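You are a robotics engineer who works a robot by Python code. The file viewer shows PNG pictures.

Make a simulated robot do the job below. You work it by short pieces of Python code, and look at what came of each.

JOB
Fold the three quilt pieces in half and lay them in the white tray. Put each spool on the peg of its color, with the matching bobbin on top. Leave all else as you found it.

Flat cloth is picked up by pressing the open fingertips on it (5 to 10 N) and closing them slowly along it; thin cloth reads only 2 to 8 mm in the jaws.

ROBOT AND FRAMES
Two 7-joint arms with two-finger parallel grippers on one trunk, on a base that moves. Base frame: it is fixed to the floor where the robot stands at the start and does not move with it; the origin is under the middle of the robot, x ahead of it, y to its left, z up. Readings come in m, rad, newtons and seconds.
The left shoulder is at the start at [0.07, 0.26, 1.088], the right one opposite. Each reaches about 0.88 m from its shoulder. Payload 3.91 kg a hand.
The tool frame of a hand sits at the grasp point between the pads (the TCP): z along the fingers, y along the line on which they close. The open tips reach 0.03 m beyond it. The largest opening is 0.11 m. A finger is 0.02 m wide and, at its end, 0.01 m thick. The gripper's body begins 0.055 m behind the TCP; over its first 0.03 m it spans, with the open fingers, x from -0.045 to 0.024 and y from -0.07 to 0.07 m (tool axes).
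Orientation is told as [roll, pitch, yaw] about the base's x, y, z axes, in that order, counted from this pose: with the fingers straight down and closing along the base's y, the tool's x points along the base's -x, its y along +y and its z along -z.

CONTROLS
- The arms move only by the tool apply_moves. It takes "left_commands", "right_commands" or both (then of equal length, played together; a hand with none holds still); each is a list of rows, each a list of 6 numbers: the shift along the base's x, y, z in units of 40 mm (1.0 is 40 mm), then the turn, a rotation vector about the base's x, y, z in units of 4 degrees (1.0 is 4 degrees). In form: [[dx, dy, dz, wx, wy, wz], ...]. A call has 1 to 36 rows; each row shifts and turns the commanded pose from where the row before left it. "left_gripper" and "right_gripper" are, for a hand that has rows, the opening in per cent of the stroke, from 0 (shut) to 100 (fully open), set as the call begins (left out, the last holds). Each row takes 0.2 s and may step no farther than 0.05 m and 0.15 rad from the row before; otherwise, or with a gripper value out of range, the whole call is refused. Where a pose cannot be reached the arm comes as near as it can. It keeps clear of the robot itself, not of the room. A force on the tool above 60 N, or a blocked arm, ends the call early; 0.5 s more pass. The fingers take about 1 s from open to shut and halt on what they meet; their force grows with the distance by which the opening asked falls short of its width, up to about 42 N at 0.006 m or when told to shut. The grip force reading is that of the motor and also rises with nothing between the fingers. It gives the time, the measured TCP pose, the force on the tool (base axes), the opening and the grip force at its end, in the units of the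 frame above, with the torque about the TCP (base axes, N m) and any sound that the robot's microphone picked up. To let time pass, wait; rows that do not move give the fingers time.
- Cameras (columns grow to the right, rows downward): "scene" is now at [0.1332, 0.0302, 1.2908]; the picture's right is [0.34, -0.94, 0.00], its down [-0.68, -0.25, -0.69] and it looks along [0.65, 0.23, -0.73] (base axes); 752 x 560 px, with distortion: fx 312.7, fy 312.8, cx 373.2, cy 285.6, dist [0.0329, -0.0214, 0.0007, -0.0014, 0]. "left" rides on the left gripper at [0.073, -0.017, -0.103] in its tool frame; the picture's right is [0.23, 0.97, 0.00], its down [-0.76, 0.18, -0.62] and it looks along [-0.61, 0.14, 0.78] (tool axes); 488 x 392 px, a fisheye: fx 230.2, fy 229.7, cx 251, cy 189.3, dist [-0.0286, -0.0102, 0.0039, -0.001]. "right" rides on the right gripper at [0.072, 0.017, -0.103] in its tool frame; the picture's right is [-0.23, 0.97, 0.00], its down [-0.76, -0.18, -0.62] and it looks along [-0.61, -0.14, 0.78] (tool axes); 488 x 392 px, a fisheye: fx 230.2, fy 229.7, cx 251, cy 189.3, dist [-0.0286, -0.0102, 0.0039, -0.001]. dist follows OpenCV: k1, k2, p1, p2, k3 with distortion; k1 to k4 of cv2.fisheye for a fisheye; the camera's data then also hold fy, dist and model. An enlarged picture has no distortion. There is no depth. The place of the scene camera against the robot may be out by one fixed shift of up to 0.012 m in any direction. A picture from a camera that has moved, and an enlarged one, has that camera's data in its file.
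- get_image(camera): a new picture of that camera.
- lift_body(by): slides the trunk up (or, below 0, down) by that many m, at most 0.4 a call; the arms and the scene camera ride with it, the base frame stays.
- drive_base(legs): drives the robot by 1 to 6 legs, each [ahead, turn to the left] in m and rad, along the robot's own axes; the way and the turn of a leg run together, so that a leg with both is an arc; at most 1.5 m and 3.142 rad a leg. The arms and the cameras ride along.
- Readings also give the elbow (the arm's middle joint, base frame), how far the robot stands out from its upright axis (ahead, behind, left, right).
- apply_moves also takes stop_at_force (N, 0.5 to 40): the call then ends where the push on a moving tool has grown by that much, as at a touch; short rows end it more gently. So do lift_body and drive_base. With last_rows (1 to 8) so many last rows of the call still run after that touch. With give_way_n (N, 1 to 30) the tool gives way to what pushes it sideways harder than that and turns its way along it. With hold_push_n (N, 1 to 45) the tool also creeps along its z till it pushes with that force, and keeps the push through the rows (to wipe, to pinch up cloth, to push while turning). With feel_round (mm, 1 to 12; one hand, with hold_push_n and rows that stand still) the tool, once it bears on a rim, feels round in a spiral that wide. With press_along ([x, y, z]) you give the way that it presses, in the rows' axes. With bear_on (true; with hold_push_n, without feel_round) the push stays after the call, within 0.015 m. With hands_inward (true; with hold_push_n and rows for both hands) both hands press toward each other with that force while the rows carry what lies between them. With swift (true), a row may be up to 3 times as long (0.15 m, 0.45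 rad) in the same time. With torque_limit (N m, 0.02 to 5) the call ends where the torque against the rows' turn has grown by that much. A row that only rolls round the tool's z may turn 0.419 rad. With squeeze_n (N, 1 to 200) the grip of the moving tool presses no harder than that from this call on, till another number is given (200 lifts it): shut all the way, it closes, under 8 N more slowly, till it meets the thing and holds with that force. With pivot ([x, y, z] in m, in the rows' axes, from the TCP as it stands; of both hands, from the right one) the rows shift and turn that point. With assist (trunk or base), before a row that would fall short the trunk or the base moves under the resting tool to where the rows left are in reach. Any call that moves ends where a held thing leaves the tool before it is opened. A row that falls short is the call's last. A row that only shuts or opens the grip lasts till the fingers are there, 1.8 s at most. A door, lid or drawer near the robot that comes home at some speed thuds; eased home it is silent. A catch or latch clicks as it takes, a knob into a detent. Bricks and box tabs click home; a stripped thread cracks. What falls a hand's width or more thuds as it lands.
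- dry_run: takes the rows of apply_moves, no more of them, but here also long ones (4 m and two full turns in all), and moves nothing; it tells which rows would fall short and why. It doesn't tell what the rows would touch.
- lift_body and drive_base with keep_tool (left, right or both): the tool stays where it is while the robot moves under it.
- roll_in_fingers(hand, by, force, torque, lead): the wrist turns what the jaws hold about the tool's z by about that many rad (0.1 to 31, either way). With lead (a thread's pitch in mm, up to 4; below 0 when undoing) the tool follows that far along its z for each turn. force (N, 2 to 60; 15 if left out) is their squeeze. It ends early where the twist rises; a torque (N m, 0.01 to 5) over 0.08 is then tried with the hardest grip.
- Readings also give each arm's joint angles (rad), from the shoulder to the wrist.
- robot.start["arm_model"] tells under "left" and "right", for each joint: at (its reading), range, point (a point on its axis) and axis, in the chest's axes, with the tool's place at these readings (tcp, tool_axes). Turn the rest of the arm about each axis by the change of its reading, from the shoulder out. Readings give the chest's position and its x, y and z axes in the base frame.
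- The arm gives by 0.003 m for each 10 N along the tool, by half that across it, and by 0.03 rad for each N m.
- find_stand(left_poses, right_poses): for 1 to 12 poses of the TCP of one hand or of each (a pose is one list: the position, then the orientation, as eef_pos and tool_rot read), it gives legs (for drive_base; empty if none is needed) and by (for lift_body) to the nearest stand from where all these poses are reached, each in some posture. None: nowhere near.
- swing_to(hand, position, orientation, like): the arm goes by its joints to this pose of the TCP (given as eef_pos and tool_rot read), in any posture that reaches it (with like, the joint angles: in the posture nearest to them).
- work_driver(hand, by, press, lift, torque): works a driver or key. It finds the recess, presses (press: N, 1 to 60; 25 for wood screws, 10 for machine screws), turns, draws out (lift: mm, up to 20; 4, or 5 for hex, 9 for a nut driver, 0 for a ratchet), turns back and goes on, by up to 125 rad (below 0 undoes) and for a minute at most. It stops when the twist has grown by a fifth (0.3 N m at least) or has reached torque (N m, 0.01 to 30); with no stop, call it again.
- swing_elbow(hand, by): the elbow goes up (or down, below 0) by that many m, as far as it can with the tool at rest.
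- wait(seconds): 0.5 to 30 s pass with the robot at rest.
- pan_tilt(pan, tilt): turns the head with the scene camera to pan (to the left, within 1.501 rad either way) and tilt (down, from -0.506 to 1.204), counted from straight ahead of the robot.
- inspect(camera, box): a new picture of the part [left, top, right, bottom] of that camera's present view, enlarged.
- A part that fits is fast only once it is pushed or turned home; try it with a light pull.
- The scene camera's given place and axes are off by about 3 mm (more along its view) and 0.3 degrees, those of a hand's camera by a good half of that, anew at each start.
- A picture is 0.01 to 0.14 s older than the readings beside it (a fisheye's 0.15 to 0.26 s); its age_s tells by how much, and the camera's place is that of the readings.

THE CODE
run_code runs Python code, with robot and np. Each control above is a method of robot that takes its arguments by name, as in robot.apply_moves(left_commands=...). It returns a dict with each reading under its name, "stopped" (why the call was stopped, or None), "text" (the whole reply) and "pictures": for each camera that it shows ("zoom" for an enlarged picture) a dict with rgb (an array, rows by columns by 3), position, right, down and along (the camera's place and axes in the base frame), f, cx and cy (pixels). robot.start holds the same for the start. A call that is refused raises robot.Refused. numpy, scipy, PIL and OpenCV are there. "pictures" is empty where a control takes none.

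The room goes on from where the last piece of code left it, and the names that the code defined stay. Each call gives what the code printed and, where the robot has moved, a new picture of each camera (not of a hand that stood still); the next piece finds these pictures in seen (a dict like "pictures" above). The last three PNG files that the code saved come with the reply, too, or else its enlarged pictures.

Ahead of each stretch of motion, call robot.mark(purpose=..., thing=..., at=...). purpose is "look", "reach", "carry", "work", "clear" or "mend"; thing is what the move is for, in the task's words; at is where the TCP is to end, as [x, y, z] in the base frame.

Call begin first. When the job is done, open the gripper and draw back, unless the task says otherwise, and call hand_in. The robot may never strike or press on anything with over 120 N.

Request:
begin()

```text
The code runs in /workdir/runs/start0.
time: 0.0
left_eef_pos: [0.4327, 0.3878, 1.0063]
left_tool_rot: [0.0, 0.0, 0.002]
left_wrist_force: [0.0, 0.0, 0.0]
left_wrist_torque: [0.0, 0.0, 0.0]
left_gripper_width: 0.1099
left_finger_force: 0.0
left_joint angles: [-0.45, 2.409, 0.503, 2.077, -1.07, 0.571, 2.632]
left_elbow: [0.221, 0.502, 1.339]
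right_eef_pos: [0.3164, 0.0098, 1.061]
right_tool_rot: [0.0, 0.0, -0.002]
right_wrist_force: [0.0, 0.0, 0.0]
right_wrist_torque: [0.0, 0.0, 0.0]
right_gripper_width: 0.1099
right_finger_force: 0.2
right_joint angles: [2.323, 0.028, -1.484, 2.065, -1.237, 0.695, -2.517]
right_elbow: [0.345, -0.24, 1.349]
trunk travel left (down, up): [-0.598, 0.342]
robot x, y, heading: [-0.0022, -0.0013, 0.004]
stands out: [0.48, 0.28, 0.58, 0.32]
chest position: [0.0001, 0.0002, 1.0883]
chest axes: [[1.0, 0.0, -0.0001], [0.0, 1.0, -0.0002], [0.0001, 0.0002, 1.0]]
head pan, tilt: [0.347, 0.813]
at 0 s; pictures: scene, right, left
```

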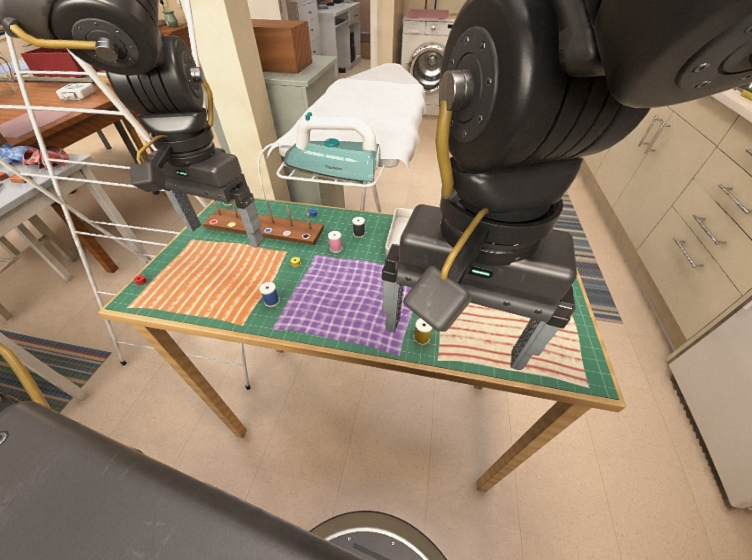

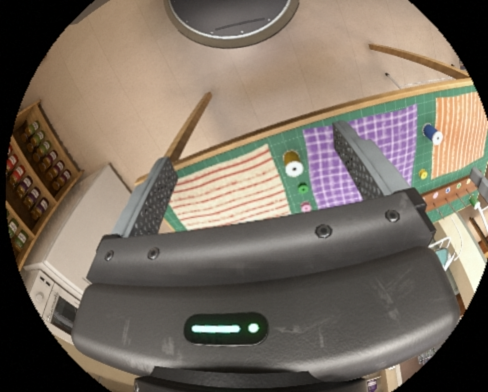

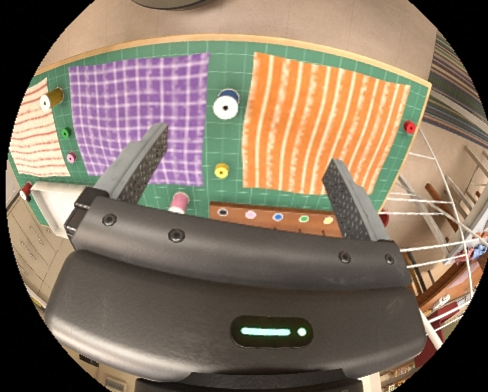

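```python
import numpy as np, cv2
from PIL import Image
print(robot.start.keys())
for k,v in robot.start['pictures'].items():
    print(k,{a:b for a,b in v.items() if a!='rgb'})
print(robot.start['arm_model'])
r=robot.inspect(camera='scene',box=[180,180,400,344])
Image.fromarray(r['pictures']['zoom']['rgb']).save('z1.png')
print({a:b for a,b in r['pictures']['zoom'].items() if a!='rgb'}, r['pictures']['zoom']['rgb'].shape)
r=robot.inspect(camera='scene',box=[90,190,290,340])
Image.fromarray(r['pictures']['zoom']['rgb']).save('z2.png')
r=robot.inspect(camera='scene',box=[360,190,640,420])
Image.fromarray(r['pictures']['zoom']['rgb']).save('z3.png')
```

```text
dict_keys(['stopped', 'text', 'time', 'left_eef_pos', 'left_tool_rot', 'left_wrist_force', 'left_wrist_torque', 'left_gripper_width', 'left_finger_force', 'left_joint angles', 'left_elbow', 'right_eef_pos', 'right_tool_rot', 'right_wrist_force', 'right_wrist_torque', 'right_gripper_width', 'right_finger_force', 'right_joint angles', 'right_elbow', 'trunk travel left (down, up)', 'robot x, y, heading', 'stands out', 'chest position', 'chest axes', 'head pan, tilt', 'pictures', 'arm_model'])
scene {'position': array([0.1332, 0.0302, 1.2908]), 'right': array([ 3.396e-01, -9.406e-01,  1.000e-04]), 'down': array([-0.6839, -0.247 , -0.6865]), 'along': array([ 0.6457,  0.233 , -0.7271]), 'f': 312.7, 'cx': 373.2, 'cy': 285.6, 'fy': 312.8, 'dist': array([ 0.0329, -0.0214,  0.0007, -0.0014,  0.    ]), 'model': 'radial', 'age_s': 0.03}
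right {'position': array([0.2441, 0.0268, 1.1642]), 'right': array([ 0.2282,  0.9737, -0.001 ]), 'down': array([ 0.7621, -0.178 ,  0.6225]), 'along': array([ 0.6059, -0.1428, -0.7826]), 'f': 230.2, 'cx': 251.0, 'cy': 189.3, 'fy': 229.7, 'dist': array([-0.0286, -0.0102,  0.0039, -0.001 ]), 'model': 'fisheye', 'age_s': 0.21}
left {'position': array([0.3607, 0.3701, 1.109 ]), 'right': array([-2.289e-01,  9.734e-01, -1.000e-04]), 'down': array([0.7616, 0.1791, 0.6228]), 'along': array([ 0.6064,  0.1425, -0.7823]), 'f': 230.2, 'cx': 251.0, 'cy': 189.3, 'fy': 229.7, 'dist': array([-0.0286, -0.0102,  0.0039, -0.001 ]), 'model': 'fisheye', 'age_s': 0.182}
{'left': {'at': [-0.45029, 2.40786, 0.50353, 2.07781, -1.07058, 0.57107, 2.63143], 'range': [[-1.15192, 2.96706], [-0.40143, 2.56563], [-2.56563, 2.56563], [0.03491, 2.51327], [-1.46608, 1.46608], [-2.00713, 2.00713], [-3.00197, 3.00197]], 'point': [[0.0699, 0.1876, 0.0001], [0.0699, 0.26, 0.0001], [0.1065, 0.336, 0.0761], [0.2209, 0.5022, 0.2504], [0.3958, 0.3668, 0.1735], [0.4324, 0.3873, 0.1083], [0.4324, 0.3874, 0.0533]], 'axis': [[0.0, -1.0, -0.0002], [0.9004, 0.0001, -0.4351], [-0.3231, -0.6695, -0.6688], [0.1792, 0.6507, -0.7379], [-0.7337, -0.4113, -0.5409], [-0.4892, 0.8722, 0.0003], [-0.0002, -0.0005, 1.0]], 'slides': [False, False, False, False, False, False, False], 'tcp': [0.4324, 0.3874, -0.0817], 'tool_axes': [[-1.0, -0.001, -0.0002], [-0.001, 1.0, 0.0005], [0.0002, 0.0005, -1.0]]}, 'right': {'at': [2.32234, 0.02758, -1.48388, 2.06507, -1.23709, 0.69499, -2.51694], 'range': [[-1.15192, 2.96706], [-0.40143, 2.56563], [-2.56563, 2.56563], [0.03491, 2.51327], [-1.46608, 1.46608], [-2.00713, 2.00713], [-3.00197, 3.00197]], 'point': [[0.0699, -0.188, 0.0], [0.0699, -0.2603, 0.0], [0.1527, -0.2635, 0.0775], [0.345, -0.2399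, 0.2609], [0.2759, -0.0195, 0.2224], [0.3162, 0.0094, 0.1628], [0.3161, 0.0094, 0.1078]], 'axis': [[0.0, -1.0, -0.0002], [0.6829, 0.0001, -0.7305], [0.7302, -0.0276, 0.6826], [-0.6821, -0.0869, 0.7261], [0.6242, 0.4482, 0.6399], [-0.5834, 0.8122, 0.0003], [-0.0006, 0.0, -1.0]], 'slides': [False, False, False, False, False, False, False], 'tcp': [0.3161, 0.0094, -0.0272], 'tool_axes': [[-1.0, 0.0017, 0.0006], [0.0017, 1.0, -0.0001], [-0.0006, 0.0, -1.0]]}}
{'position': array([0.1332, 0.0302, 1.2908]), 'right': array([ 3.396e-01, -9.406e-01,  1.000e-04]), 'down': array([-0.6839, -0.247 , -0.6865]), 'along': array([ 0.6457,  0.233 , -0.7271]), 'f': 1072.0, 'cx': 657.2, 'cy': 361.0, 'age_s': 0.03} (561, 752, 3)
at 0 s; pictures: z1.png, z2.png, z3.png
```

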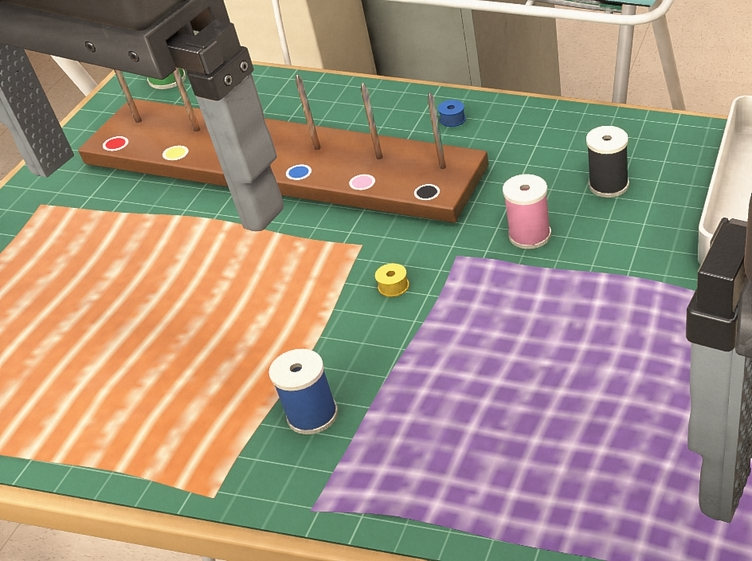

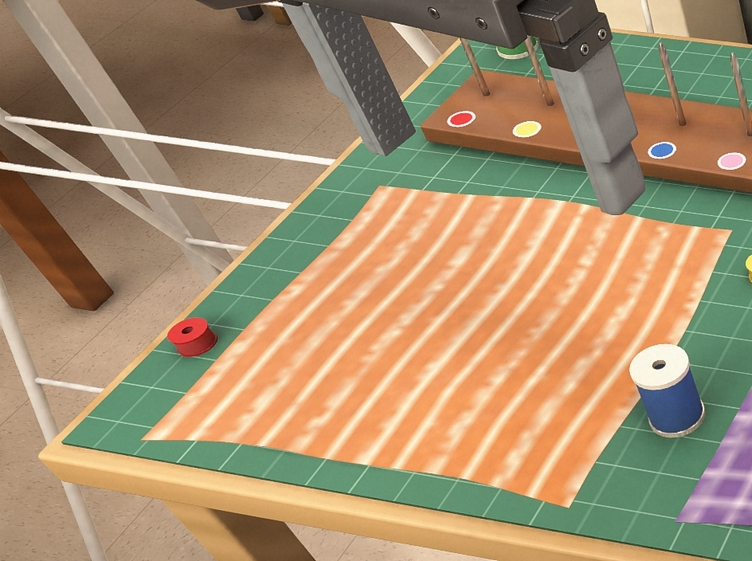

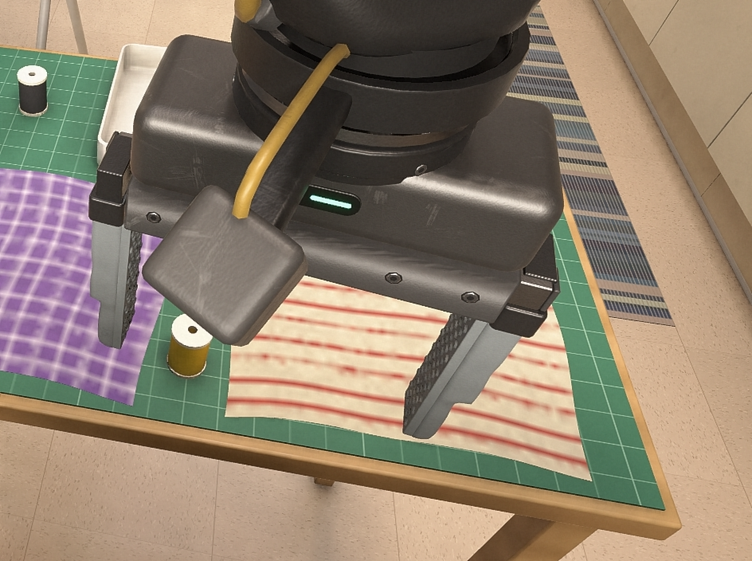

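```python
from scipy.spatial.transform import Rotation as Rot
def ray(p,u,v):
    pt=np.array([[[u,v]]],dtype=np.float64)
    K=np.array([[p['f'],0,p['cx']],[0,p.get('fy',p['f']),p['cy']],[0,0,1.]])
    if p.get('model')=='fisheye':
        x=(u-p['cx'])/p['f'];y=(v-p['cy'])/p['fy']
        rd=np.hypot(x,y);k=p['dist'];th=rd
        for _ in range(20):
            th=rd/(1+k[0]*th**2+k[1]*th**4+k[2]*th**6+k[3]*th**8)
        s=np.sin(th)/max(rd,1e-9)
        d=np.array([x*s,y*s,np.cos(th)])
    elif p.get('model')=='radial':
        n=cv2.undistortPoints(pt,K,np.array(p['dist']))[0,0]; d=np.array([n[0],n[1],1])
    else:
        d=np.array([(u-p['cx'])/p['f'],(v-p['cy'])/p.get('fy',p['f']),1])
    w=d[0]*p['right']+d[1]*p['down']+d[2]*p['along']
    return np.array(p['position']),w/np.linalg.norm(w)
def proj(p,X):
    X=np.atleast_2d(np.array(X,float))
    d=X-p['position'];c=np.stack([d@p['right'],d@p['down'],d@p['along']],1)
    fy=p.get('fy',p['f'])
    if p.get('model')=='fisheye':
        r=np.hypot(c[:,0],c[:,1]);th=np.arctan2(r,c[:,2]);k=p['dist']
        rd=th*(1+k[0]*th**2+k[1]*th**4+k[2]*th**6+k[3]*th**8)
        x=c[:,0]/np.maximum(r,1e-9)*rd;y=c[:,1]/np.maximum(r,1e-9)*rd
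    else:
        x=c[:,0]/c[:,2];y=c[:,1]/c[:,2]
        if p.get('model')=='radial':
            k1,k2,p1,p2,k3=p['dist'];r2=x*x+y*y;g=1+k1*r2+k2*r2**2+k3*r2**3
            x,y=x*g+2*p1*x*y+p2*(r2+2*x*x),y*g+p1*(r2+2*y*y)+2*p2*x*y
    return np.stack([p['f']*x+p['cx'],fy*y+p['cy']],1)
def onz(p,u,v,z):
    o,d=ray(p,u,v);return o+d*(z-o[2])/d[2]
def tri(*obs):
    A=np.zeros((3,3));b=np.zeros(3);R=[]
    for p,u,v in obs:
        o,d=ray(p,u,v);M=np.eye(3)-np.outer(d,d);A+=M;b+=M@o;R.append((o,M))
    X=np.linalg.solve(A,b)
    return X,[round(float(np.linalg.norm(M@(X-o))),4) for o,M in R]
def zoom(cam,box,name=None):
    z=robot.inspect(camera=cam,box=[int(b) for b in box])['pictures']['zoom']
    if name: Image.fromarray(z['rgb']).save(name)
    return z
np.set_printoptions(precision=4,suppress=True)
S0=robot.start['pictures']
zl1=zoom('left',[200,20,450,240],'z1.png')
zl2=zoom('left',[0,30,250,240],'z2.png')
zr1=zoom('right',[260,70,488,250],'z3.png')
print(zl1['rgb'].shape)
```

```text
(488, 488, 3)
at 0 s; pictures: z1.png, z2.png, z3.png
```

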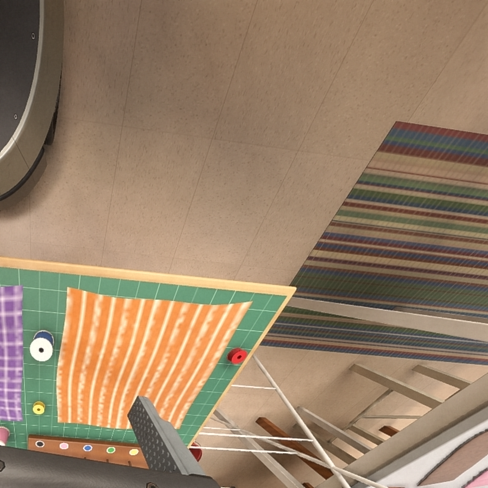

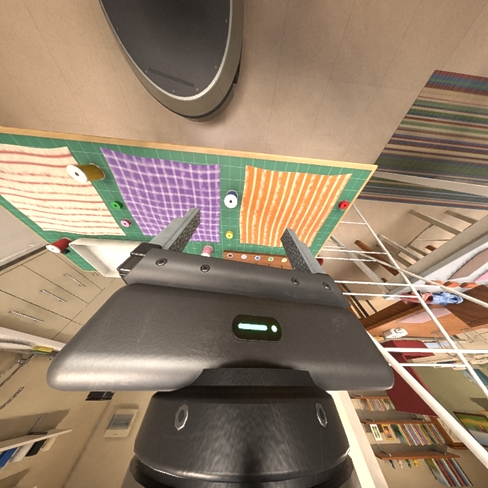

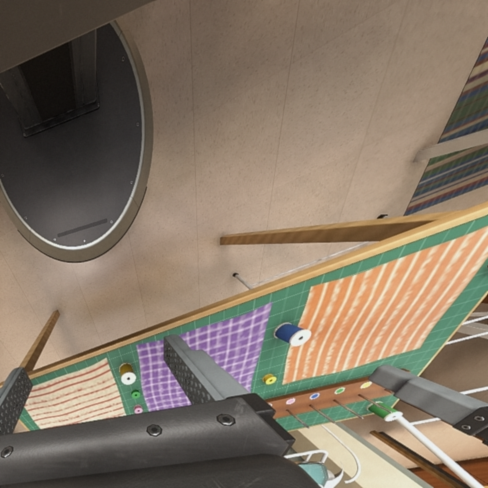

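```python
def up(p,box,s,name):
    im=Image.fromarray(p['rgb']).crop(box); im=im.resize((im.width*s,im.height*s),Image.LANCZOS); im.save(name)
zl1=zoom('left',[180,40,290,190],'z1.png')
zl2=zoom('left',[0,70,120,230],'z2.png')
zl3=zoom('left',[340,60,450,240],'z3.png')
print(zl1['rgb'].shape,zl2['rgb'].shape,zl3['rgb'].shape)
```

```text
(488, 488, 3) (488, 488, 3) (488, 488, 3)
at 0 s; pictures: z1.png, z2.png, z3.png
```

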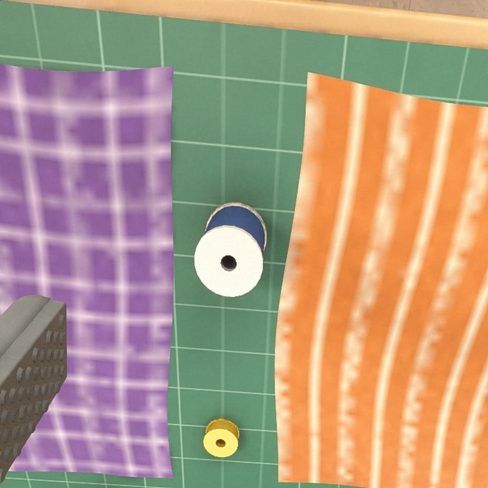

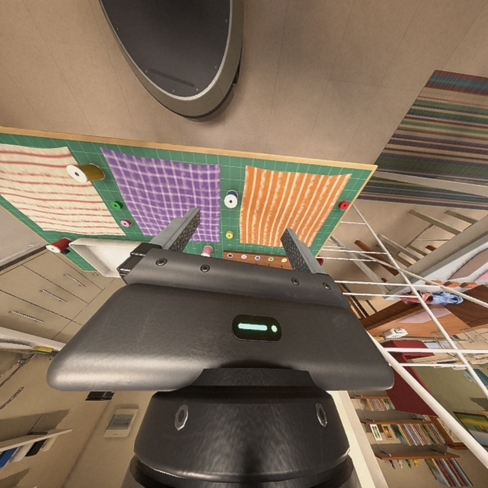

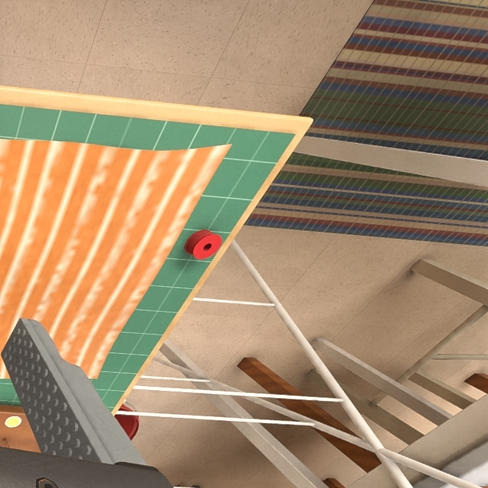

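```python
zs1=zoom('scene',[180,180,400,344]); zs2=zoom('scene',[90,190,290,340]); zs3=zoom('scene',[360,190,640,420])
print('blue spool top',tri((zs1,296,368),(zl1,229,263)))
print('yellow bobbin top',tri((zs1,391,273),(zl1,221,443)))
print('red bobbin top',tri((zs2,187,330),(zl3,207,247)))
print('orange near right',tri((zs1,215,497),(zl1,308,72)))
print('orange far right',tri((zs1,362,246),(zl1,279,481)))
print('orange near left',tri((zs2,141,440),(zl3,232,144)))
print('purple near left',tri((zs1,312,511),(zl1,173,66)))
print('purple far left',tri((zs1,457,256),(zl1,173,478)))
print('table corner',tri((zs2,39,454),(zl3,313,119)))
```

```text
blue spool top (array([0.4502, 0.3607, 0.8499]), [0.0004, 0.0004])
yellow bobbin top (array([0.5648, 0.3715, 0.8204]), [0.0011, 0.0011])
red bobbin top (array([0.4027, 0.6417, 0.8243]), [0.0006, 0.0006])
orange near right (array([0.3798, 0.3784, 0.8104]), [0.0006, 0.0006])
orange far right (array([0.5928, 0.412 , 0.8094]), [0.0009, 0.0009])
orange near left (array([0.3392, 0.6148, 0.8118]), [0.0004, 0.0004])
purple near left (array([0.3906, 0.324 , 0.8088]), [0.0006, 0.0006])
purple far left (array([0.6061, 0.346 , 0.809 ]), [0.0009, 0.0009])
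table corner (array([0.3144, 0.6575, 0.8109]), [0.0006, 0.0006])
at 0 s; pictures: 011_zoom.png, 012_zoom.png, 013_zoom.png
```

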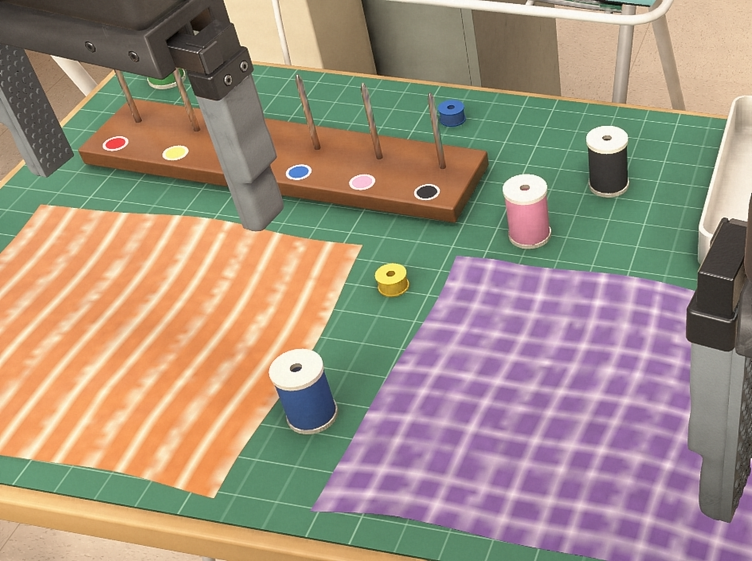

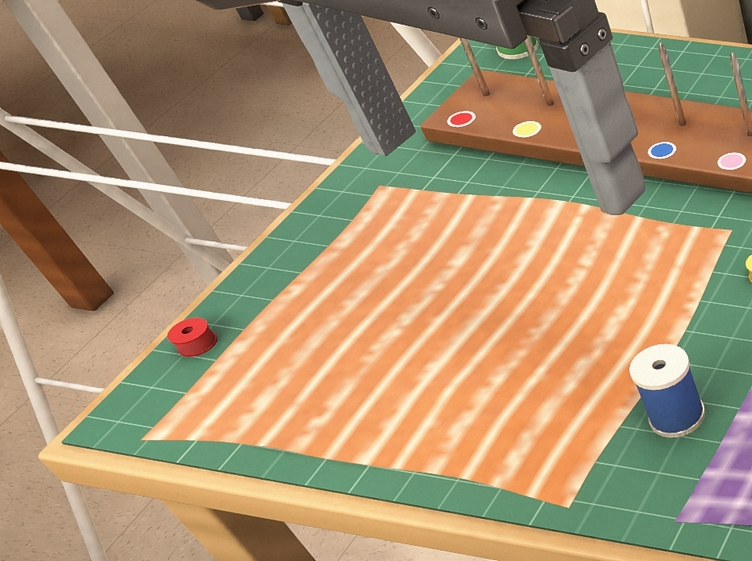

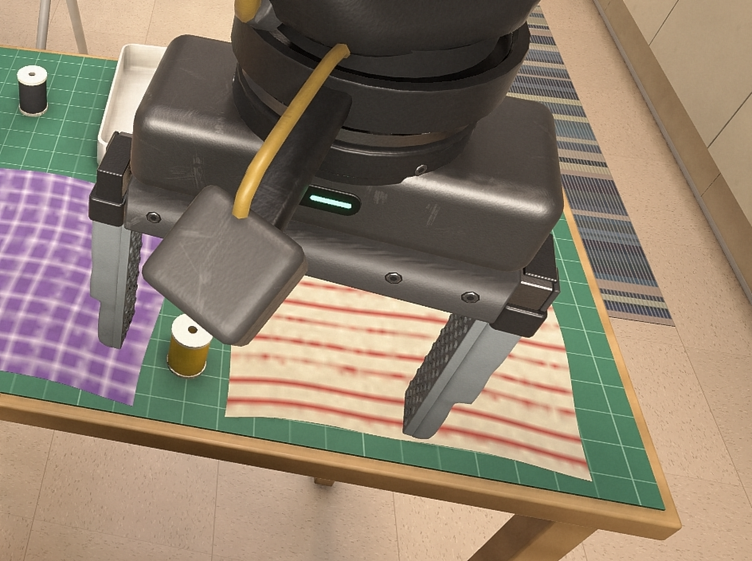

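```python
ZT=0.808
def ortho(p,z=ZT,xr=(0.28,1.0),yr=(-0.32,0.76),res=0.001,name=None,grid=0.05):
    xs=np.arange(xr[1],xr[0],-res);ys=np.arange(yr[1],yr[0],-res)
    X,Y=np.meshgrid(xs,ys,indexing='ij')
    P=np.stack([X.ravel(),Y.ravel(),np.full(X.size,z)],1)
    uv=proj(p,P).astype(np.float32)
    beh=((P-p['position'])@p['along'])<0.01; uv[beh]=-10
    im=cv2.remap(p['rgb'],uv[:,0].reshape(X.shape),uv[:,1].reshape(X.shape),cv2.INTER_CUBIC)
    im=np.ascontiguousarray(im)
    if grid:
        for x in np.arange(np.ceil(xr[0]/grid)*grid,xr[1],grid):
            r=int(round((xr[1]-x)/res))
            cv2.putText(im,'%.2f'%x,(2,r+4),0,0.38,(255,255,0),1)
            for y in np.arange(np.ceil(yr[0]/grid)*grid,yr[1],grid):
                c=int(round((yr[1]-y)/res)); cv2.drawMarker(im,(c,r),(0,255,255),0,5,1)
        for y in np.arange(np.ceil(yr[0]/grid)*grid,yr[1],grid):
            c=int(round((yr[1]-y)/res)); cv2.putText(im,'%.2f'%y,(c-14,12),0,0.38,(255,255,0),1)
    if name: Image.fromarray(im).save(name)
    return im
ortho(S0['scene'],name='o1.png');ortho(S0['left'],name='o2.png');ortho(S0['right'],name='o3.png')
```

```text
at 0 s; pictures: o1.png, o2.png, o3.png
```

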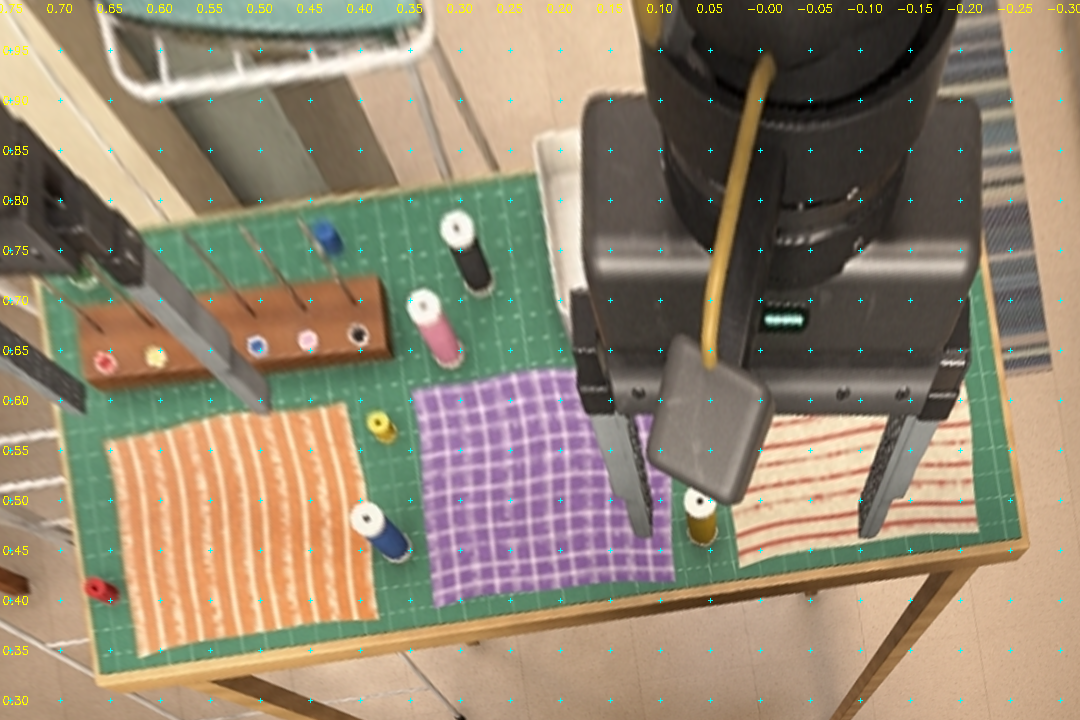

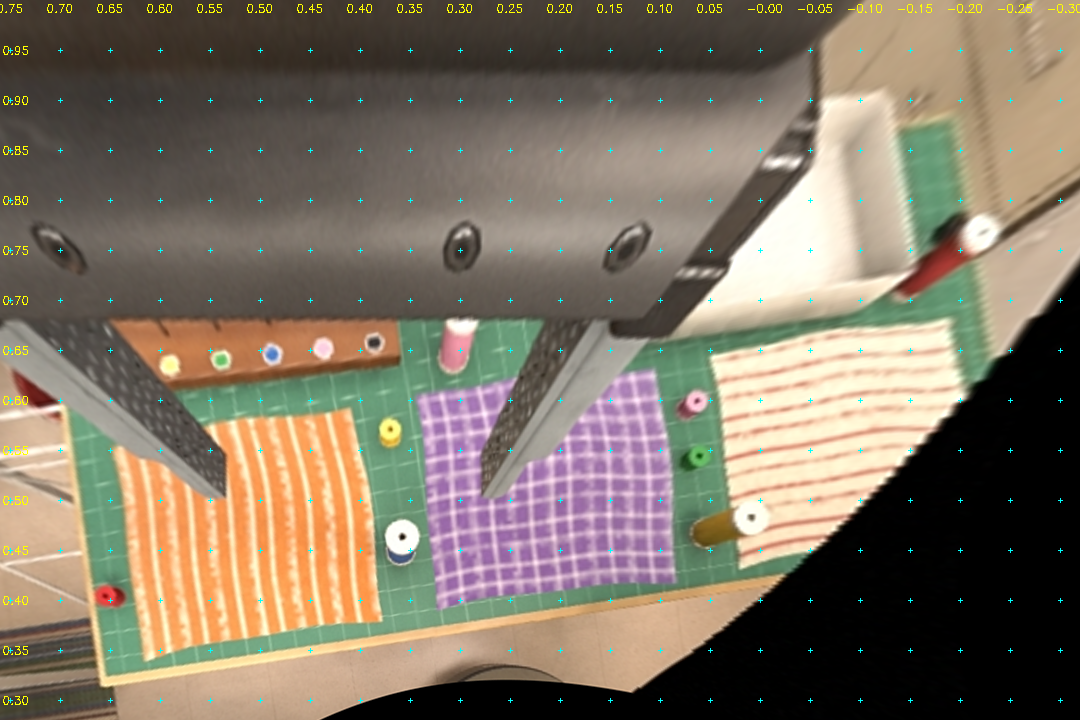

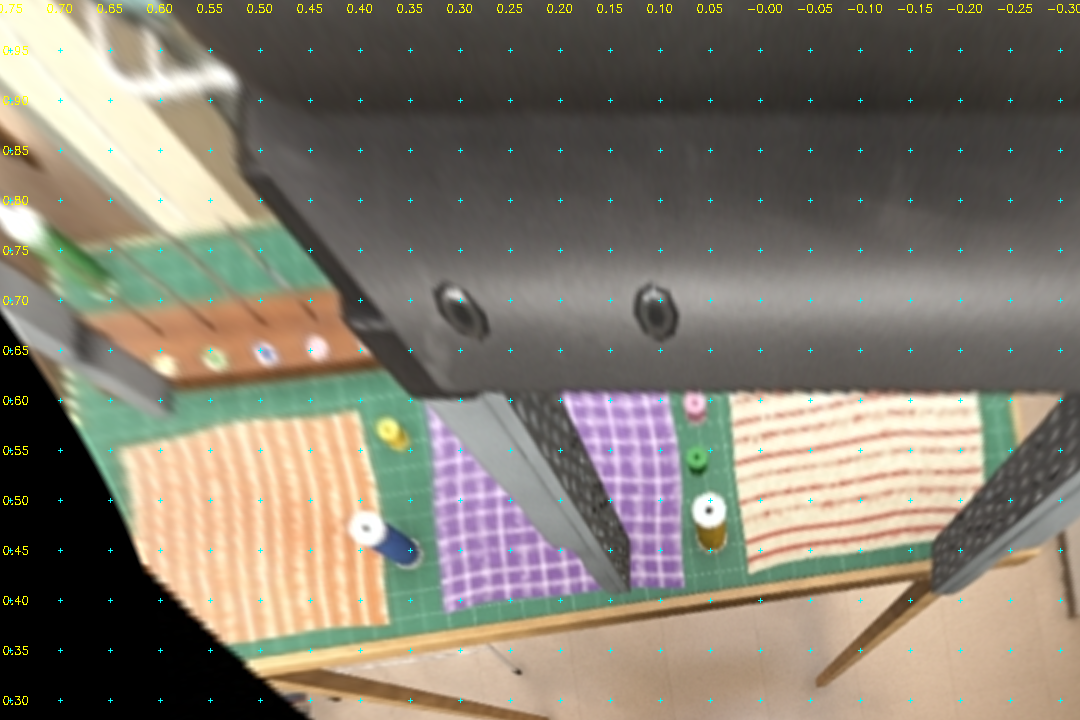

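```python
s=S0['scene']
for n,(u,v,z) in dict(rackfoot1=(123,363,0),rackfoot2=(247,387,0),legNL=(241,436,0),legNR=(482,489,0),legFR=(476,389,0),basefront=(380,512,0.25),cab=(668,360,0.85)).items():
    print(n,onz(s,u,v,z))
za=zoom('right',[0,0,488,392],'z1.png')
zb=zoom('scene',[0,0,300,400],'z2.png')
zc=zoom('left',[380,100,488,330],'z3.png')
```

```text
rackfoot1 [0.4391 1.3488 0.    ]
rackfoot2 [ 0.5286  0.7517 -0.    ]
legNL [0.3527 0.6531 0.    ]
legNR [ 0.4905 -0.246   0.    ]
legFR [ 0.8542 -0.1811  0.    ]
basefront [0.2737 0.0606 0.25  ]
cab [ 0.5315 -0.3193  0.85  ]
at 0 s; pictures: z1.png, z2.png, z3.png
```

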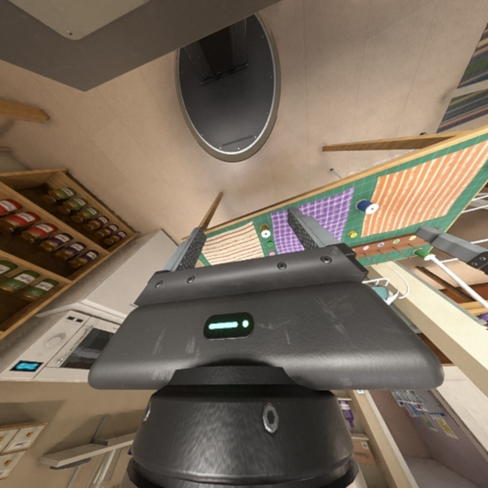

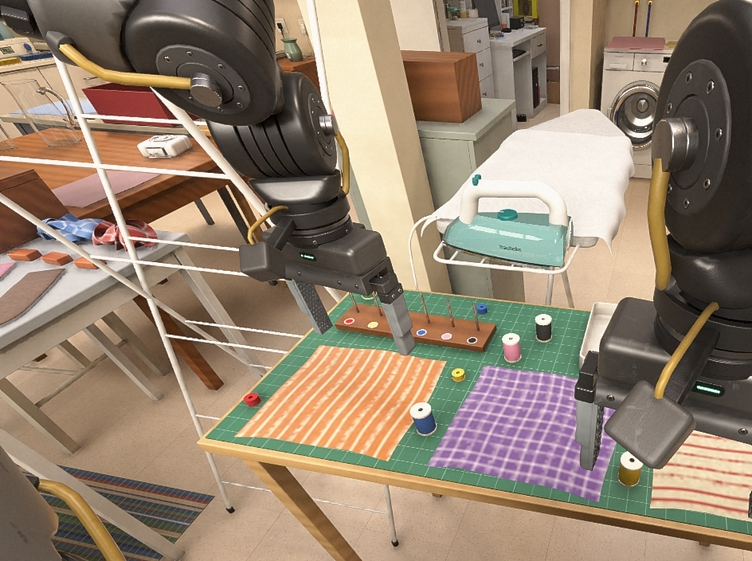

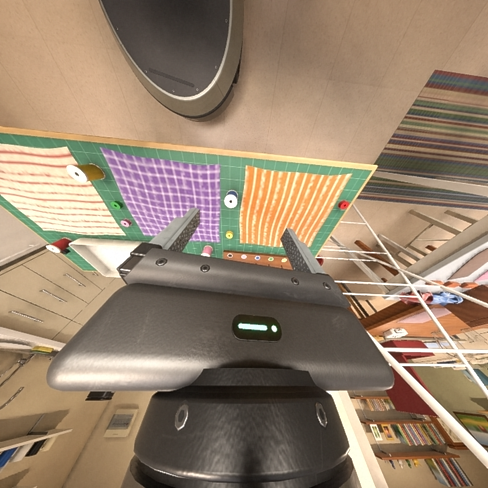

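```python
from scipy.optimize import least_squares
AM=robot.start['arm_model']
def fk(side,q):
    m=AM[side];R=np.eye(3);t=np.zeros(3);pts=[]
    for i in range(7):
        a=np.array(m['axis'][i]);a=a/np.linalg.norm(a);p=np.array(m['point'][i])
        pts.append(R@p+t)
        Ri=Rot.from_rotvec(a*(q[i]-m['at'][i])).as_matrix()
        t=R@(p-Ri@p)+t;R=R@Ri
    T=np.array(m['tool_axes']).T
    return R@np.array(m['tcp'])+t,R@T,np.array(pts)
R0=np.diag([-1.,1,-1])
def rpy2R(r): return Rot.from_euler('xyz',r).as_matrix()@R0
def R2rpy(R): return Rot.from_matrix(R@R0.T).as_euler('xyz')
def ik(side,P,R,stand,q0,wreg=0.003):
    # stand: x,y,heading,chest z
    Rb=Rot.from_euler('z',stand[2]).as_matrix();c=np.array([stand[0],stand[1],stand[3]])
    Pl=Rb.T@(np.array(P)-c);Rl=Rb.T@R
    rg=np.array(AM[side]['range']);lo=rg[:,0]+0.04;hi=rg[:,1]-0.04
    q0=np.clip(q0,lo+1e-3,hi-1e-3)
    def f(q):
        p,Rq,_=fk(side,q)
        return np.r_[p-Pl,0.2*Rot.from_matrix(Rq@Rl.T).as_rotvec(),wreg*(q-q0)]
    s=least_squares(f,q0,bounds=(lo,hi),max_nfev=60)
    e=f(s.x);p,Rq,pts=fk(side,s.x)
    return s.x,np.linalg.norm(e[:6]),(Rb@pts.T).T+c
qL=np.array(AM['left']['at']);qR=np.array(AM['right']['at'])
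print(fk('left',np.zeros(7)));print(fk('right',np.zeros(7)))
print(fk('right',qL)[0],fk('left',qL)[0])
# rack poles in their plane
f1=np.array([0.4391,1.3488,0]);f2=np.array([0.5286,0.7517,0]);n=np.cross(f1-f2,[0,0,1]);n/=np.linalg.norm(n)
for uv in [(57,50),(100,165),(147,290),(0,195),(200,345)]:
    o,d=ray(zb,*uv);print(uv,o+d*((f1-o)@n)/(d@n))
```

```text
(array([ 0.0699,  0.2601, -0.8779]), array([[-1.    ,  0.    ,  0.0002],
       [ 0.    ,  1.    ,  0.0002],
       [-0.0002,  0.0002, -1.    ]]), array([[ 0.0699,  0.1876,  0.0001],
       [ 0.0699,  0.26  ,  0.0001],
       [ 0.0698,  0.26  , -0.1134],
       [ 0.1009,  0.2601, -0.3783],
       [ 0.0699,  0.2601, -0.6104],
       [ 0.0699,  0.2602, -0.6879],
       [ 0.0699,  0.2601, -0.7429]]))
(array([ 0.0703, -0.2601, -0.8781]), array([[-1.    ,  0.0001,  0.0001],
       [ 0.0001,  1.    ,  0.0002],
       [-0.0001,  0.0001, -1.    ]]), array([[ 0.0699, -0.188 ,  0.    ],
       [ 0.0699, -0.2603, -0.    ],
       [ 0.07  , -0.2603, -0.1135],
       [ 0.1011, -0.2602, -0.3784],
       [ 0.0701, -0.2602, -0.6106],
       [ 0.0702, -0.2601, -0.6881],
       [ 0.0702, -0.2601, -0.7431]]))
[ 0.4326 -0.3876 -0.0819] [ 0.4324  0.3874 -0.0817]
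(57, 50) [0.5243 0.7804 1.2197]
(100, 165) [0.5158 0.8374 1.0981]
(147, 290) [0.5016 0.932  0.8953]
(0, 195) [0.4806 1.0718 1.0423]
(200, 345) [0.5048 0.9102 0.7782]
at 0 s; pictures: none, as the robot has not moved
```

```python
TH=np.radians(8.0);U=np.array([np.cos(TH),np.sin(TH),0]);V=np.array([-np.sin(TH),np.cos(TH),0]);Z=np.array([0,0,1.])
def toolR(yaw,tilt=0,tdir=None):
    # tilt: fingers lean so that they point along tdir
    R=rpy2R([0,0,yaw])
    if tilt:
        ax=np.cross(-Z,tdir);R=Rot.from_rotvec(ax/np.linalg.norm(ax)*tilt).as_matrix()@R
    return R
C=dict(orange=np.array([0.467,0.515,0.838]),purple=np.array([0.511,0.215,0.838]),striped=np.array([0.556,-0.085,0.838]))
TR=np.array([0.755,0.06,0.84])
def evalstand(st,verbose=True):
    out=[]
    for side,sg in (('left',1),('right',-1)):
        T=[(k,c+sg*0.085*V,toolR(TH-sg*np.pi/2)) for k,c in C.items()]
        T+=[('tr_far',TR+0.06*U+sg*0.085*V+0.1*Z,toolR(TH-sg*np.pi/2,np.radians(20),U)),('tr_near',TR-0.045*U+sg*0.085*V,toolR(TH-sg*np.pi/2,np.radians(30),U))]
        for k,P,R in T:
            q0=qL.copy();q0[6]=1.0
            q,e,pts=ik(side,P,R,st,q0)
            out.append(e)
            if verbose: print(side,k,round(e,4),q.round(2),pts[3].round(2))
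    return np.array(out)
for st in [(0.15,0.03,0.14,1.088),(0.14,0.06,0.3,1.088),(0.13,0.12,0.14,1.088),(0.13,0.16,0.14,1.088)]:
    print(st,evalstand(st,False).round(3))
evalstand((0.13,0.14,0.14,1.088))
for uv in [(0,400),(200,480),(400,559)]: print(onz(s,*uv,1.17))
```

```text
(0.15, 0.03, 0.14, 1.088) [0.    0.019 0.223 0.16  0.154 0.44  0.195 0.    0.093 0.081]
(0.14, 0.06, 0.3, 1.088) [0.    0.079 0.295 0.251 0.234 0.36  0.129 0.002 0.019 0.019]
(0.13, 0.12, 0.14, 1.088) [0.    0.076 0.295 0.226 0.222 0.362 0.13  0.    0.048 0.027]
(0.13, 0.16, 0.14, 1.088) [0.    0.101 0.327 0.253 0.251 0.329 0.103 0.    0.028 0.004]
left orange 0.0 [-0.77  2.23  0.4   2.26 -0.92  0.08  1.09] [0.31 0.72 1.24]
left purple 0.0883 [-1.11  2.53  1.03  2.38 -0.82  0.04  1.7 ] [0.43 0.64 1.22]
left striped 0.3111 [-1.11  2.53  1.11  2.38 -0.43  0.    1.75] [0.43 0.64 1.22]
left tr_far 0.2393 [-1.11  2.53  1.15  1.97 -0.53 -0.09  1.27] [0.43 0.64 1.22]
left tr_near 0.2359 [-1.11  2.53  0.98  2.19 -0.43 -0.29  1.27] [0.43 0.64 1.22]
right orange 0.3456 [-1.11  2.53  1.12  2.38 -0.4   0.    1.76] [ 0.56 -0.26  1.22]
right purple 0.1162 [-1.11  2.53  1.04  2.38 -0.75  0.03  1.71] [ 0.56 -0.26  1.22]
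right striped 0.0001 [-0.83  2.34  0.48  2.3  -0.88  0.06  1.24] [ 0.49 -0.34  1.25]
right tr_far 0.0377 [-1.11  2.53  1.1   1.63 -1.02  0.05  1.02] [ 0.56 -0.26  1.22]
right tr_near 0.0156 [-1.11  2.53  0.81  2.08 -0.8  -0.39  1.31] [ 0.56 -0.26  1.21]
[0.1325 0.186  1.17  ]
[0.1376 0.0928 1.17  ]
[0.141  0.0247 1.17  ]
at 0 s; pictures: none, as the robot has not moved
```

```python
def evalstand(st,q00,verbose=True):
    out=[]
    for side,sg in (('left',1),('right',-1)):
        T=[(k,c+sg*0.085*V,toolR(TH-sg*np.pi/2)) for k,c in C.items()]
        T+=[('tr_far',TR+0.06*U+sg*0.085*V+0.1*Z,toolR(TH-sg*np.pi/2,np.radians(20),U)),('tr_near',TR-0.045*U+sg*0.085*V,toolR(TH-sg*np.pi/2,np.radians(30),U))]
        for k,P,R in T:
            best=None
            for j7 in (-2,0,2):
                q0=np.array(q00,float);q0[6]=j7
                r=ik(side,P,R,st,q0)
                if best is None or r[1]<best[1]-1e-3: best=r
            q,e,pts=best
            out.append(e)
            if verbose: print(side,k,round(e,4),q.round(2),pts[3].round(2))
    return np.array(out)
evalstand((0.13,0.14,0.14,1.088),qR)
print()
evalstand((0.13,0.14,0.14,1.2),[0.6,0.4,0,1.4,0,-1.6,0])
```

```text
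left orange 0.0001 [ 1.93  1.15 -1.99  2.25 -1.41  0.06  1.08] [0.29 0.76 1.14]
left purple 0.0002 [ 1.83  0.25 -1.85  2.24 -1.25  0.07  1.96] [0.51 0.52 1.18]
left striped 0.0364 [ 1.65 -0.36 -1.61  1.43 -1.37  0.07  1.81] [0.52 0.29 1.11]
left tr_far 0.0084 [ 1.89 -0.36 -1.99  0.72 -1.24  0.28  1.14] [0.51 0.29 1.18]
left tr_near 0.0001 [ 1.76 -0.25 -1.89  1.42 -1.29 -0.28  1.68] [0.53 0.34 1.15]
right orange 0.0623 [ 1.63 -0.36 -1.61  1.42 -1.28  0.04  1.8 ] [0.55 0.1  1.11]
right purple 0.0002 [ 1.82  0.14 -1.82  2.15 -1.26  0.09  2.  ] [ 0.6  -0.08  1.17]
right striped 0.0001 [ 1.92  1.03 -1.99  2.3  -1.37  0.05  1.24] [ 0.49 -0.39  1.15]
right tr_far 0.0001 [ 1.92  0.48 -1.88  1.41 -1.27  0.05  0.94] [ 0.58 -0.21  1.2 ]
right tr_near 0.0001 [ 1.77  0.67 -1.91  2.04 -1.19 -0.47  1.32] [ 0.57 -0.27  1.14]

left orange 0.0626 [ 0.02  0.01  0.44  2.21  0.01 -1.97 -2.01] [0.2  0.43 0.82]
left purple 0.0624 [ 0.03 -0.02 -0.45  2.19  0.   -1.97 -1.12] [0.2  0.39 0.82]
left striped 0.0438 [ 0.49 -0.36 -1.17  1.52  0.63 -1.97 -0.95] [0.36 0.27 0.9 ]
left tr_far 0.0112 [ 0.94 -0.36 -0.49  1.04 -0.21 -1.69 -0.76] [0.48 0.3  1.02]
left tr_near 0.0001 [ 0.67 -0.18 -1.06  1.42  0.49 -1.65 -1.  ] [0.41 0.35 0.92]
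right orange 0.0731 [ 0.49 -0.36 -1.24  1.54  0.63 -1.92 -0.88] [0.38 0.08 0.9 ]
right purple 0.0608 [ 0.08 -0.05 -0.55  2.13  0.   -1.97 -1.02] [ 0.29 -0.07  0.83]
right striped 0.0632 [-0.01  0.    0.32  2.24  0.01 -1.97 -1.89] [ 0.26 -0.11  0.82]
right tr_far 0.0 [ 0.74  0.03 -0.11  1.54  0.2  -1.93 -1.67] [ 0.51 -0.08  0.94]
right tr_near 0.0 [ 0.28  0.06 -0.13  1.94  0.22 -1.69 -1.65] [ 0.37 -0.11  0.85]
at 0 s; pictures: none, as the robot has not moved
```

```python
evalstand((0.16,0.0,0.0,1.088),qR)
print()
for h in (0.8,1.0):
    e=evalstand((0.16,0.0,h,1.088),qR,False);print(h,e.round(3))
for h in (0.14,0.1):
    e=evalstand((0.16,0.01,h,1.088),qR,False);print(h,e.round(3))
print(onz(s,668,360,0.05),onz(s,730,510,0.05))
```

```text
left orange 0.0612 [ 2.36  1.48 -2.53  1.84 -1.43  0.05  0.46] [0.28 0.64 1.11]
left purple 0.0126 [ 2.22  0.66 -2.53  2.47 -0.86 -0.01  1.69] [0.49 0.48 1.25]
left striped 0.0002 [ 1.79 -0.02 -1.77  2.01 -1.29  0.12  2.16] [0.6  0.22 1.16]
left tr_far 0.0001 [ 1.93  0.27 -1.86  1.46 -1.34  0.03  1.32] [0.58 0.33 1.21]
left tr_near 0.0002 [ 1.82  0.26 -1.96  2.03 -1.34 -0.42  1.9 ] [0.59 0.33 1.17]
right orange 0.1911 [ 1.4  -0.36 -1.56  1.46 -0.91 -0.19  1.56] [ 0.57 -0.1   1.03]
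right purple 0.0002 [ 1.75 -0.36 -1.7   1.62 -1.36  0.16  1.84] [ 0.57 -0.1   1.15]
right striped 0.0001 [ 1.84  0.44 -1.89  2.25 -1.26  0.07  1.64] [ 0.57 -0.39  1.17]
right tr_far 0.0001 [ 1.89 -0.04 -1.86  1.09 -1.26  0.13  1.03] [ 0.59 -0.21  1.2 ]
right tr_near 0.0001 [ 1.76  0.1  -1.88  1.79 -1.24 -0.4   1.54] [ 0.6  -0.27  1.15]

0.8 [0.    0.    0.102 0.109 0.044 0.    0.    0.093 0.    0.031]
1.0 [0.    0.    0.145 0.169 0.094 0.    0.036 0.078 0.08  0.065]
0.14 [0.    0.    0.    0.    0.    0.147 0.    0.    0.    0.   ]
0.1 [0.01  0.    0.    0.    0.    0.158 0.    0.    0.    0.   ]
[ 1.2543 -0.9537  0.05  ] [ 0.6822 -1.0219  0.05  ]
at 0 s; pictures: none, as the robot has not moved
```

```python
st0=(0,0,0,1.088)
PR=np.array([0.394,-0.24,0.99]);PL=np.array([0.394,-0.06,0.99])
qr,e,pts=ik('right',PR,toolR(np.pi/2),st0,[1.95,0.44,-1.89,2.25,-1.26,0.3,1.64]);print(qr,e,pts[3])
ql,e,pts=ik('left',PL,toolR(-np.pi/2),st0,[1.9,0.0,-1.77,2.0,-1.29,0.3,2.16]);print(ql,e,pts[3])
for side,qa,qb in (('right',qR,qr),('left',qL,ql)):
    for t in np.linspace(0,1,9):
        p,R,pts=fk(side,qa+(qb-qa)*t);print(side,round(t,2),(p+[0,0,1.088]).round(3),R[:,2].round(2),(pts[3]+[0,0,1.088]).round(2))
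def show(r,sides=('left','right')):
    print('t',r['time'],'stopped',r['stopped'])
    for sd in sides:
        print(sd,np.array(r[sd+'_eef_pos']),np.array(r[sd+'_tool_rot']),'F',np.array(r[sd+'_wrist_force']),'w',r[sd+'_gripper_width'],'gf',r[sd+'_finger_force'],'q',np.array(r[sd+'_joint angles']).round(2),'elb',r[sd+'_elbow'])
robot.mark(purpose='reach',thing='striped quilt piece',at=list(PR))
r=robot.swing_to(hand='right',position=list(PR),orientation=[0,0,np.pi/2],like=list(qr))
print(r['text'])
```

```text
[ 2.236   0.6727 -1.8043  2.3218 -1.3533  0.5055  1.6437] 1.645652456876214e-05 [ 0.3219 -0.4726  1.2767]
[ 2.1293 -0.1215 -1.6373  1.7661 -1.3145  0.515   1.9367] 3.942732129443788e-05 [0.3864 0.1834 1.2833]
right 0.0 [0.316 0.009 1.061] [-0.  0. -1.] [ 0.34 -0.24  1.35]
right 0.12 [ 0.338 -0.019  1.058] [ 0.01  0.01 -1.  ] [ 0.35 -0.27  1.35]
right 0.25 [ 0.357 -0.049  1.054] [ 0.03  0.01 -1.  ] [ 0.35 -0.3   1.34]
right 0.38 [ 0.372 -0.081  1.048] [ 0.03  0.01 -1.  ] [ 0.35 -0.33  1.33]
right 0.5 [ 0.384 -0.113  1.039] [ 0.03  0.01 -1.  ] [ 0.35 -0.36  1.32]
right 0.62 [ 0.392 -0.145  1.029] [ 0.03  0.01 -1.  ] [ 0.35 -0.39  1.31]
right 0.75 [ 0.397 -0.178  1.018] [ 0.03  0.   -1.  ] [ 0.34 -0.42  1.3 ]
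right 0.88 [ 0.397 -0.209  1.005] [ 0.01  0.   -1.  ] [ 0.33 -0.45  1.29]
right 1.0 [ 0.394 -0.24   0.99 ] [-0. -0. -1.] [ 0.32 -0.47  1.28]
left 0.0 [0.432 0.387 1.006] [ 0.  0. -1.] [0.22 0.5  1.34]
left 0.12 [0.406 0.468 1.008] [ 0.15 -0.21 -0.97] [0.12 0.58 1.28]
left 0.25 [0.399 0.479 0.964] [ 0.25 -0.46 -0.85] [0.09 0.63 1.17]
left 0.38 [0.427 0.416 0.923] [ 0.24 -0.7  -0.68] [0.12 0.63 1.06]
left 0.5 [0.467 0.3   0.921] [ 0.1  -0.85 -0.53] [0.22 0.6  0.99]
left 0.62 [0.48  0.163 0.954] [-0.14 -0.85 -0.5 ] [0.33 0.52 1.  ]
left 0.75 [0.452 0.043 0.99 ] [-0.31 -0.69 -0.65] [0.41 0.42 1.07]
left 0.88 [ 0.41  -0.034  0.999] [-0.28 -0.39 -0.88] [0.44 0.3  1.18]
left 1.0 [ 0.394 -0.06   0.99 ] [ 0. -0. -1.] [0.39 0.18 1.28]
time: 4.9
left_eef_pos: [0.4328, 0.3877, 1.0063]
left_tool_rot: [0.0, 0.0, 0.002]
left_wrist_force: [0.1, -0.1, -0.1]
left_wrist_torque: [0.0, 0.01, 0.0]
left_gripper_width: 0.1099
left_finger_force: 0.0
left_joint angles: [-0.45, 2.407, 0.503, 2.077, -1.07, 0.571, 2.63]
left_elbow: [0.221, 0.503, 1.339]
right_eef_pos: [0.3943, -0.2402, 0.9902]
right_tool_rot: [-0.002, 0.002, 1.571]
right_wrist_force: [0.2, 0.0, 0.2]
right_wrist_torque: [0.01, 0.0, 0.0]
right_gripper_width: 0.1099
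right_finger_force: 0.1
right_joint angles: [2.309, 0.654, -1.915, 2.323, -1.265, 0.503, 1.646]
right_elbow: [0.312, -0.467, 1.295]
trunk travel left (down, up): [-0.598, 0.342]
robot x, y, heading: [-0.0022, -0.0013, 0.004]
stands out: [0.48, 0.28, 0.58, 0.54]
chest position: [0.0001, -0.0001, 1.0884]
chest axes: [[1.0, 0.0, -0.0001], [0.0, 1.0, 0.0001], [0.0001, -0.0001, 1.0]]
head pan, tilt: [0.347, 0.813]
at 5 s; pictures: scene, right
```

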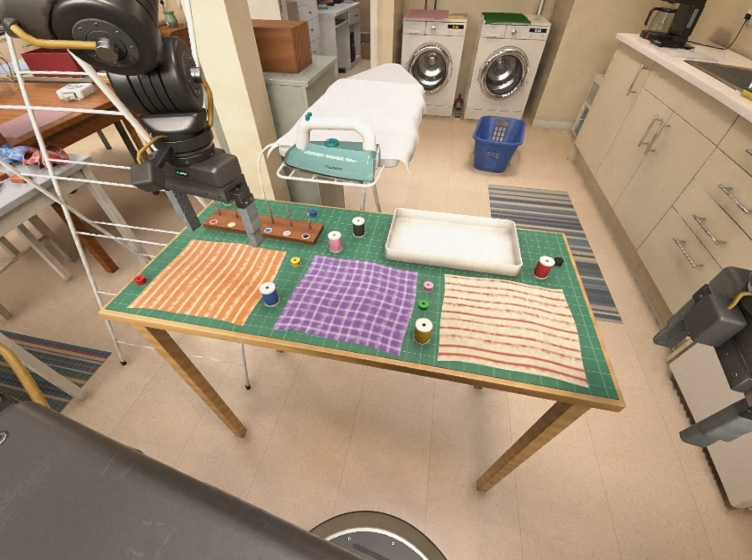

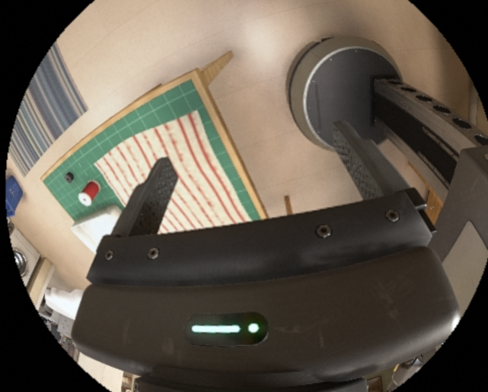

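```python
S1=dict(seen)
zt=zoom('scene',[375,190,585,300],'z1.png')
zst=zoom('scene',[400,250,630,420],'z2.png')
zrr=zoom('right',[50,150,140,260],'z3.png')
```

```text
at 5 s; pictures: z1.png, z2.png, z3.png
```

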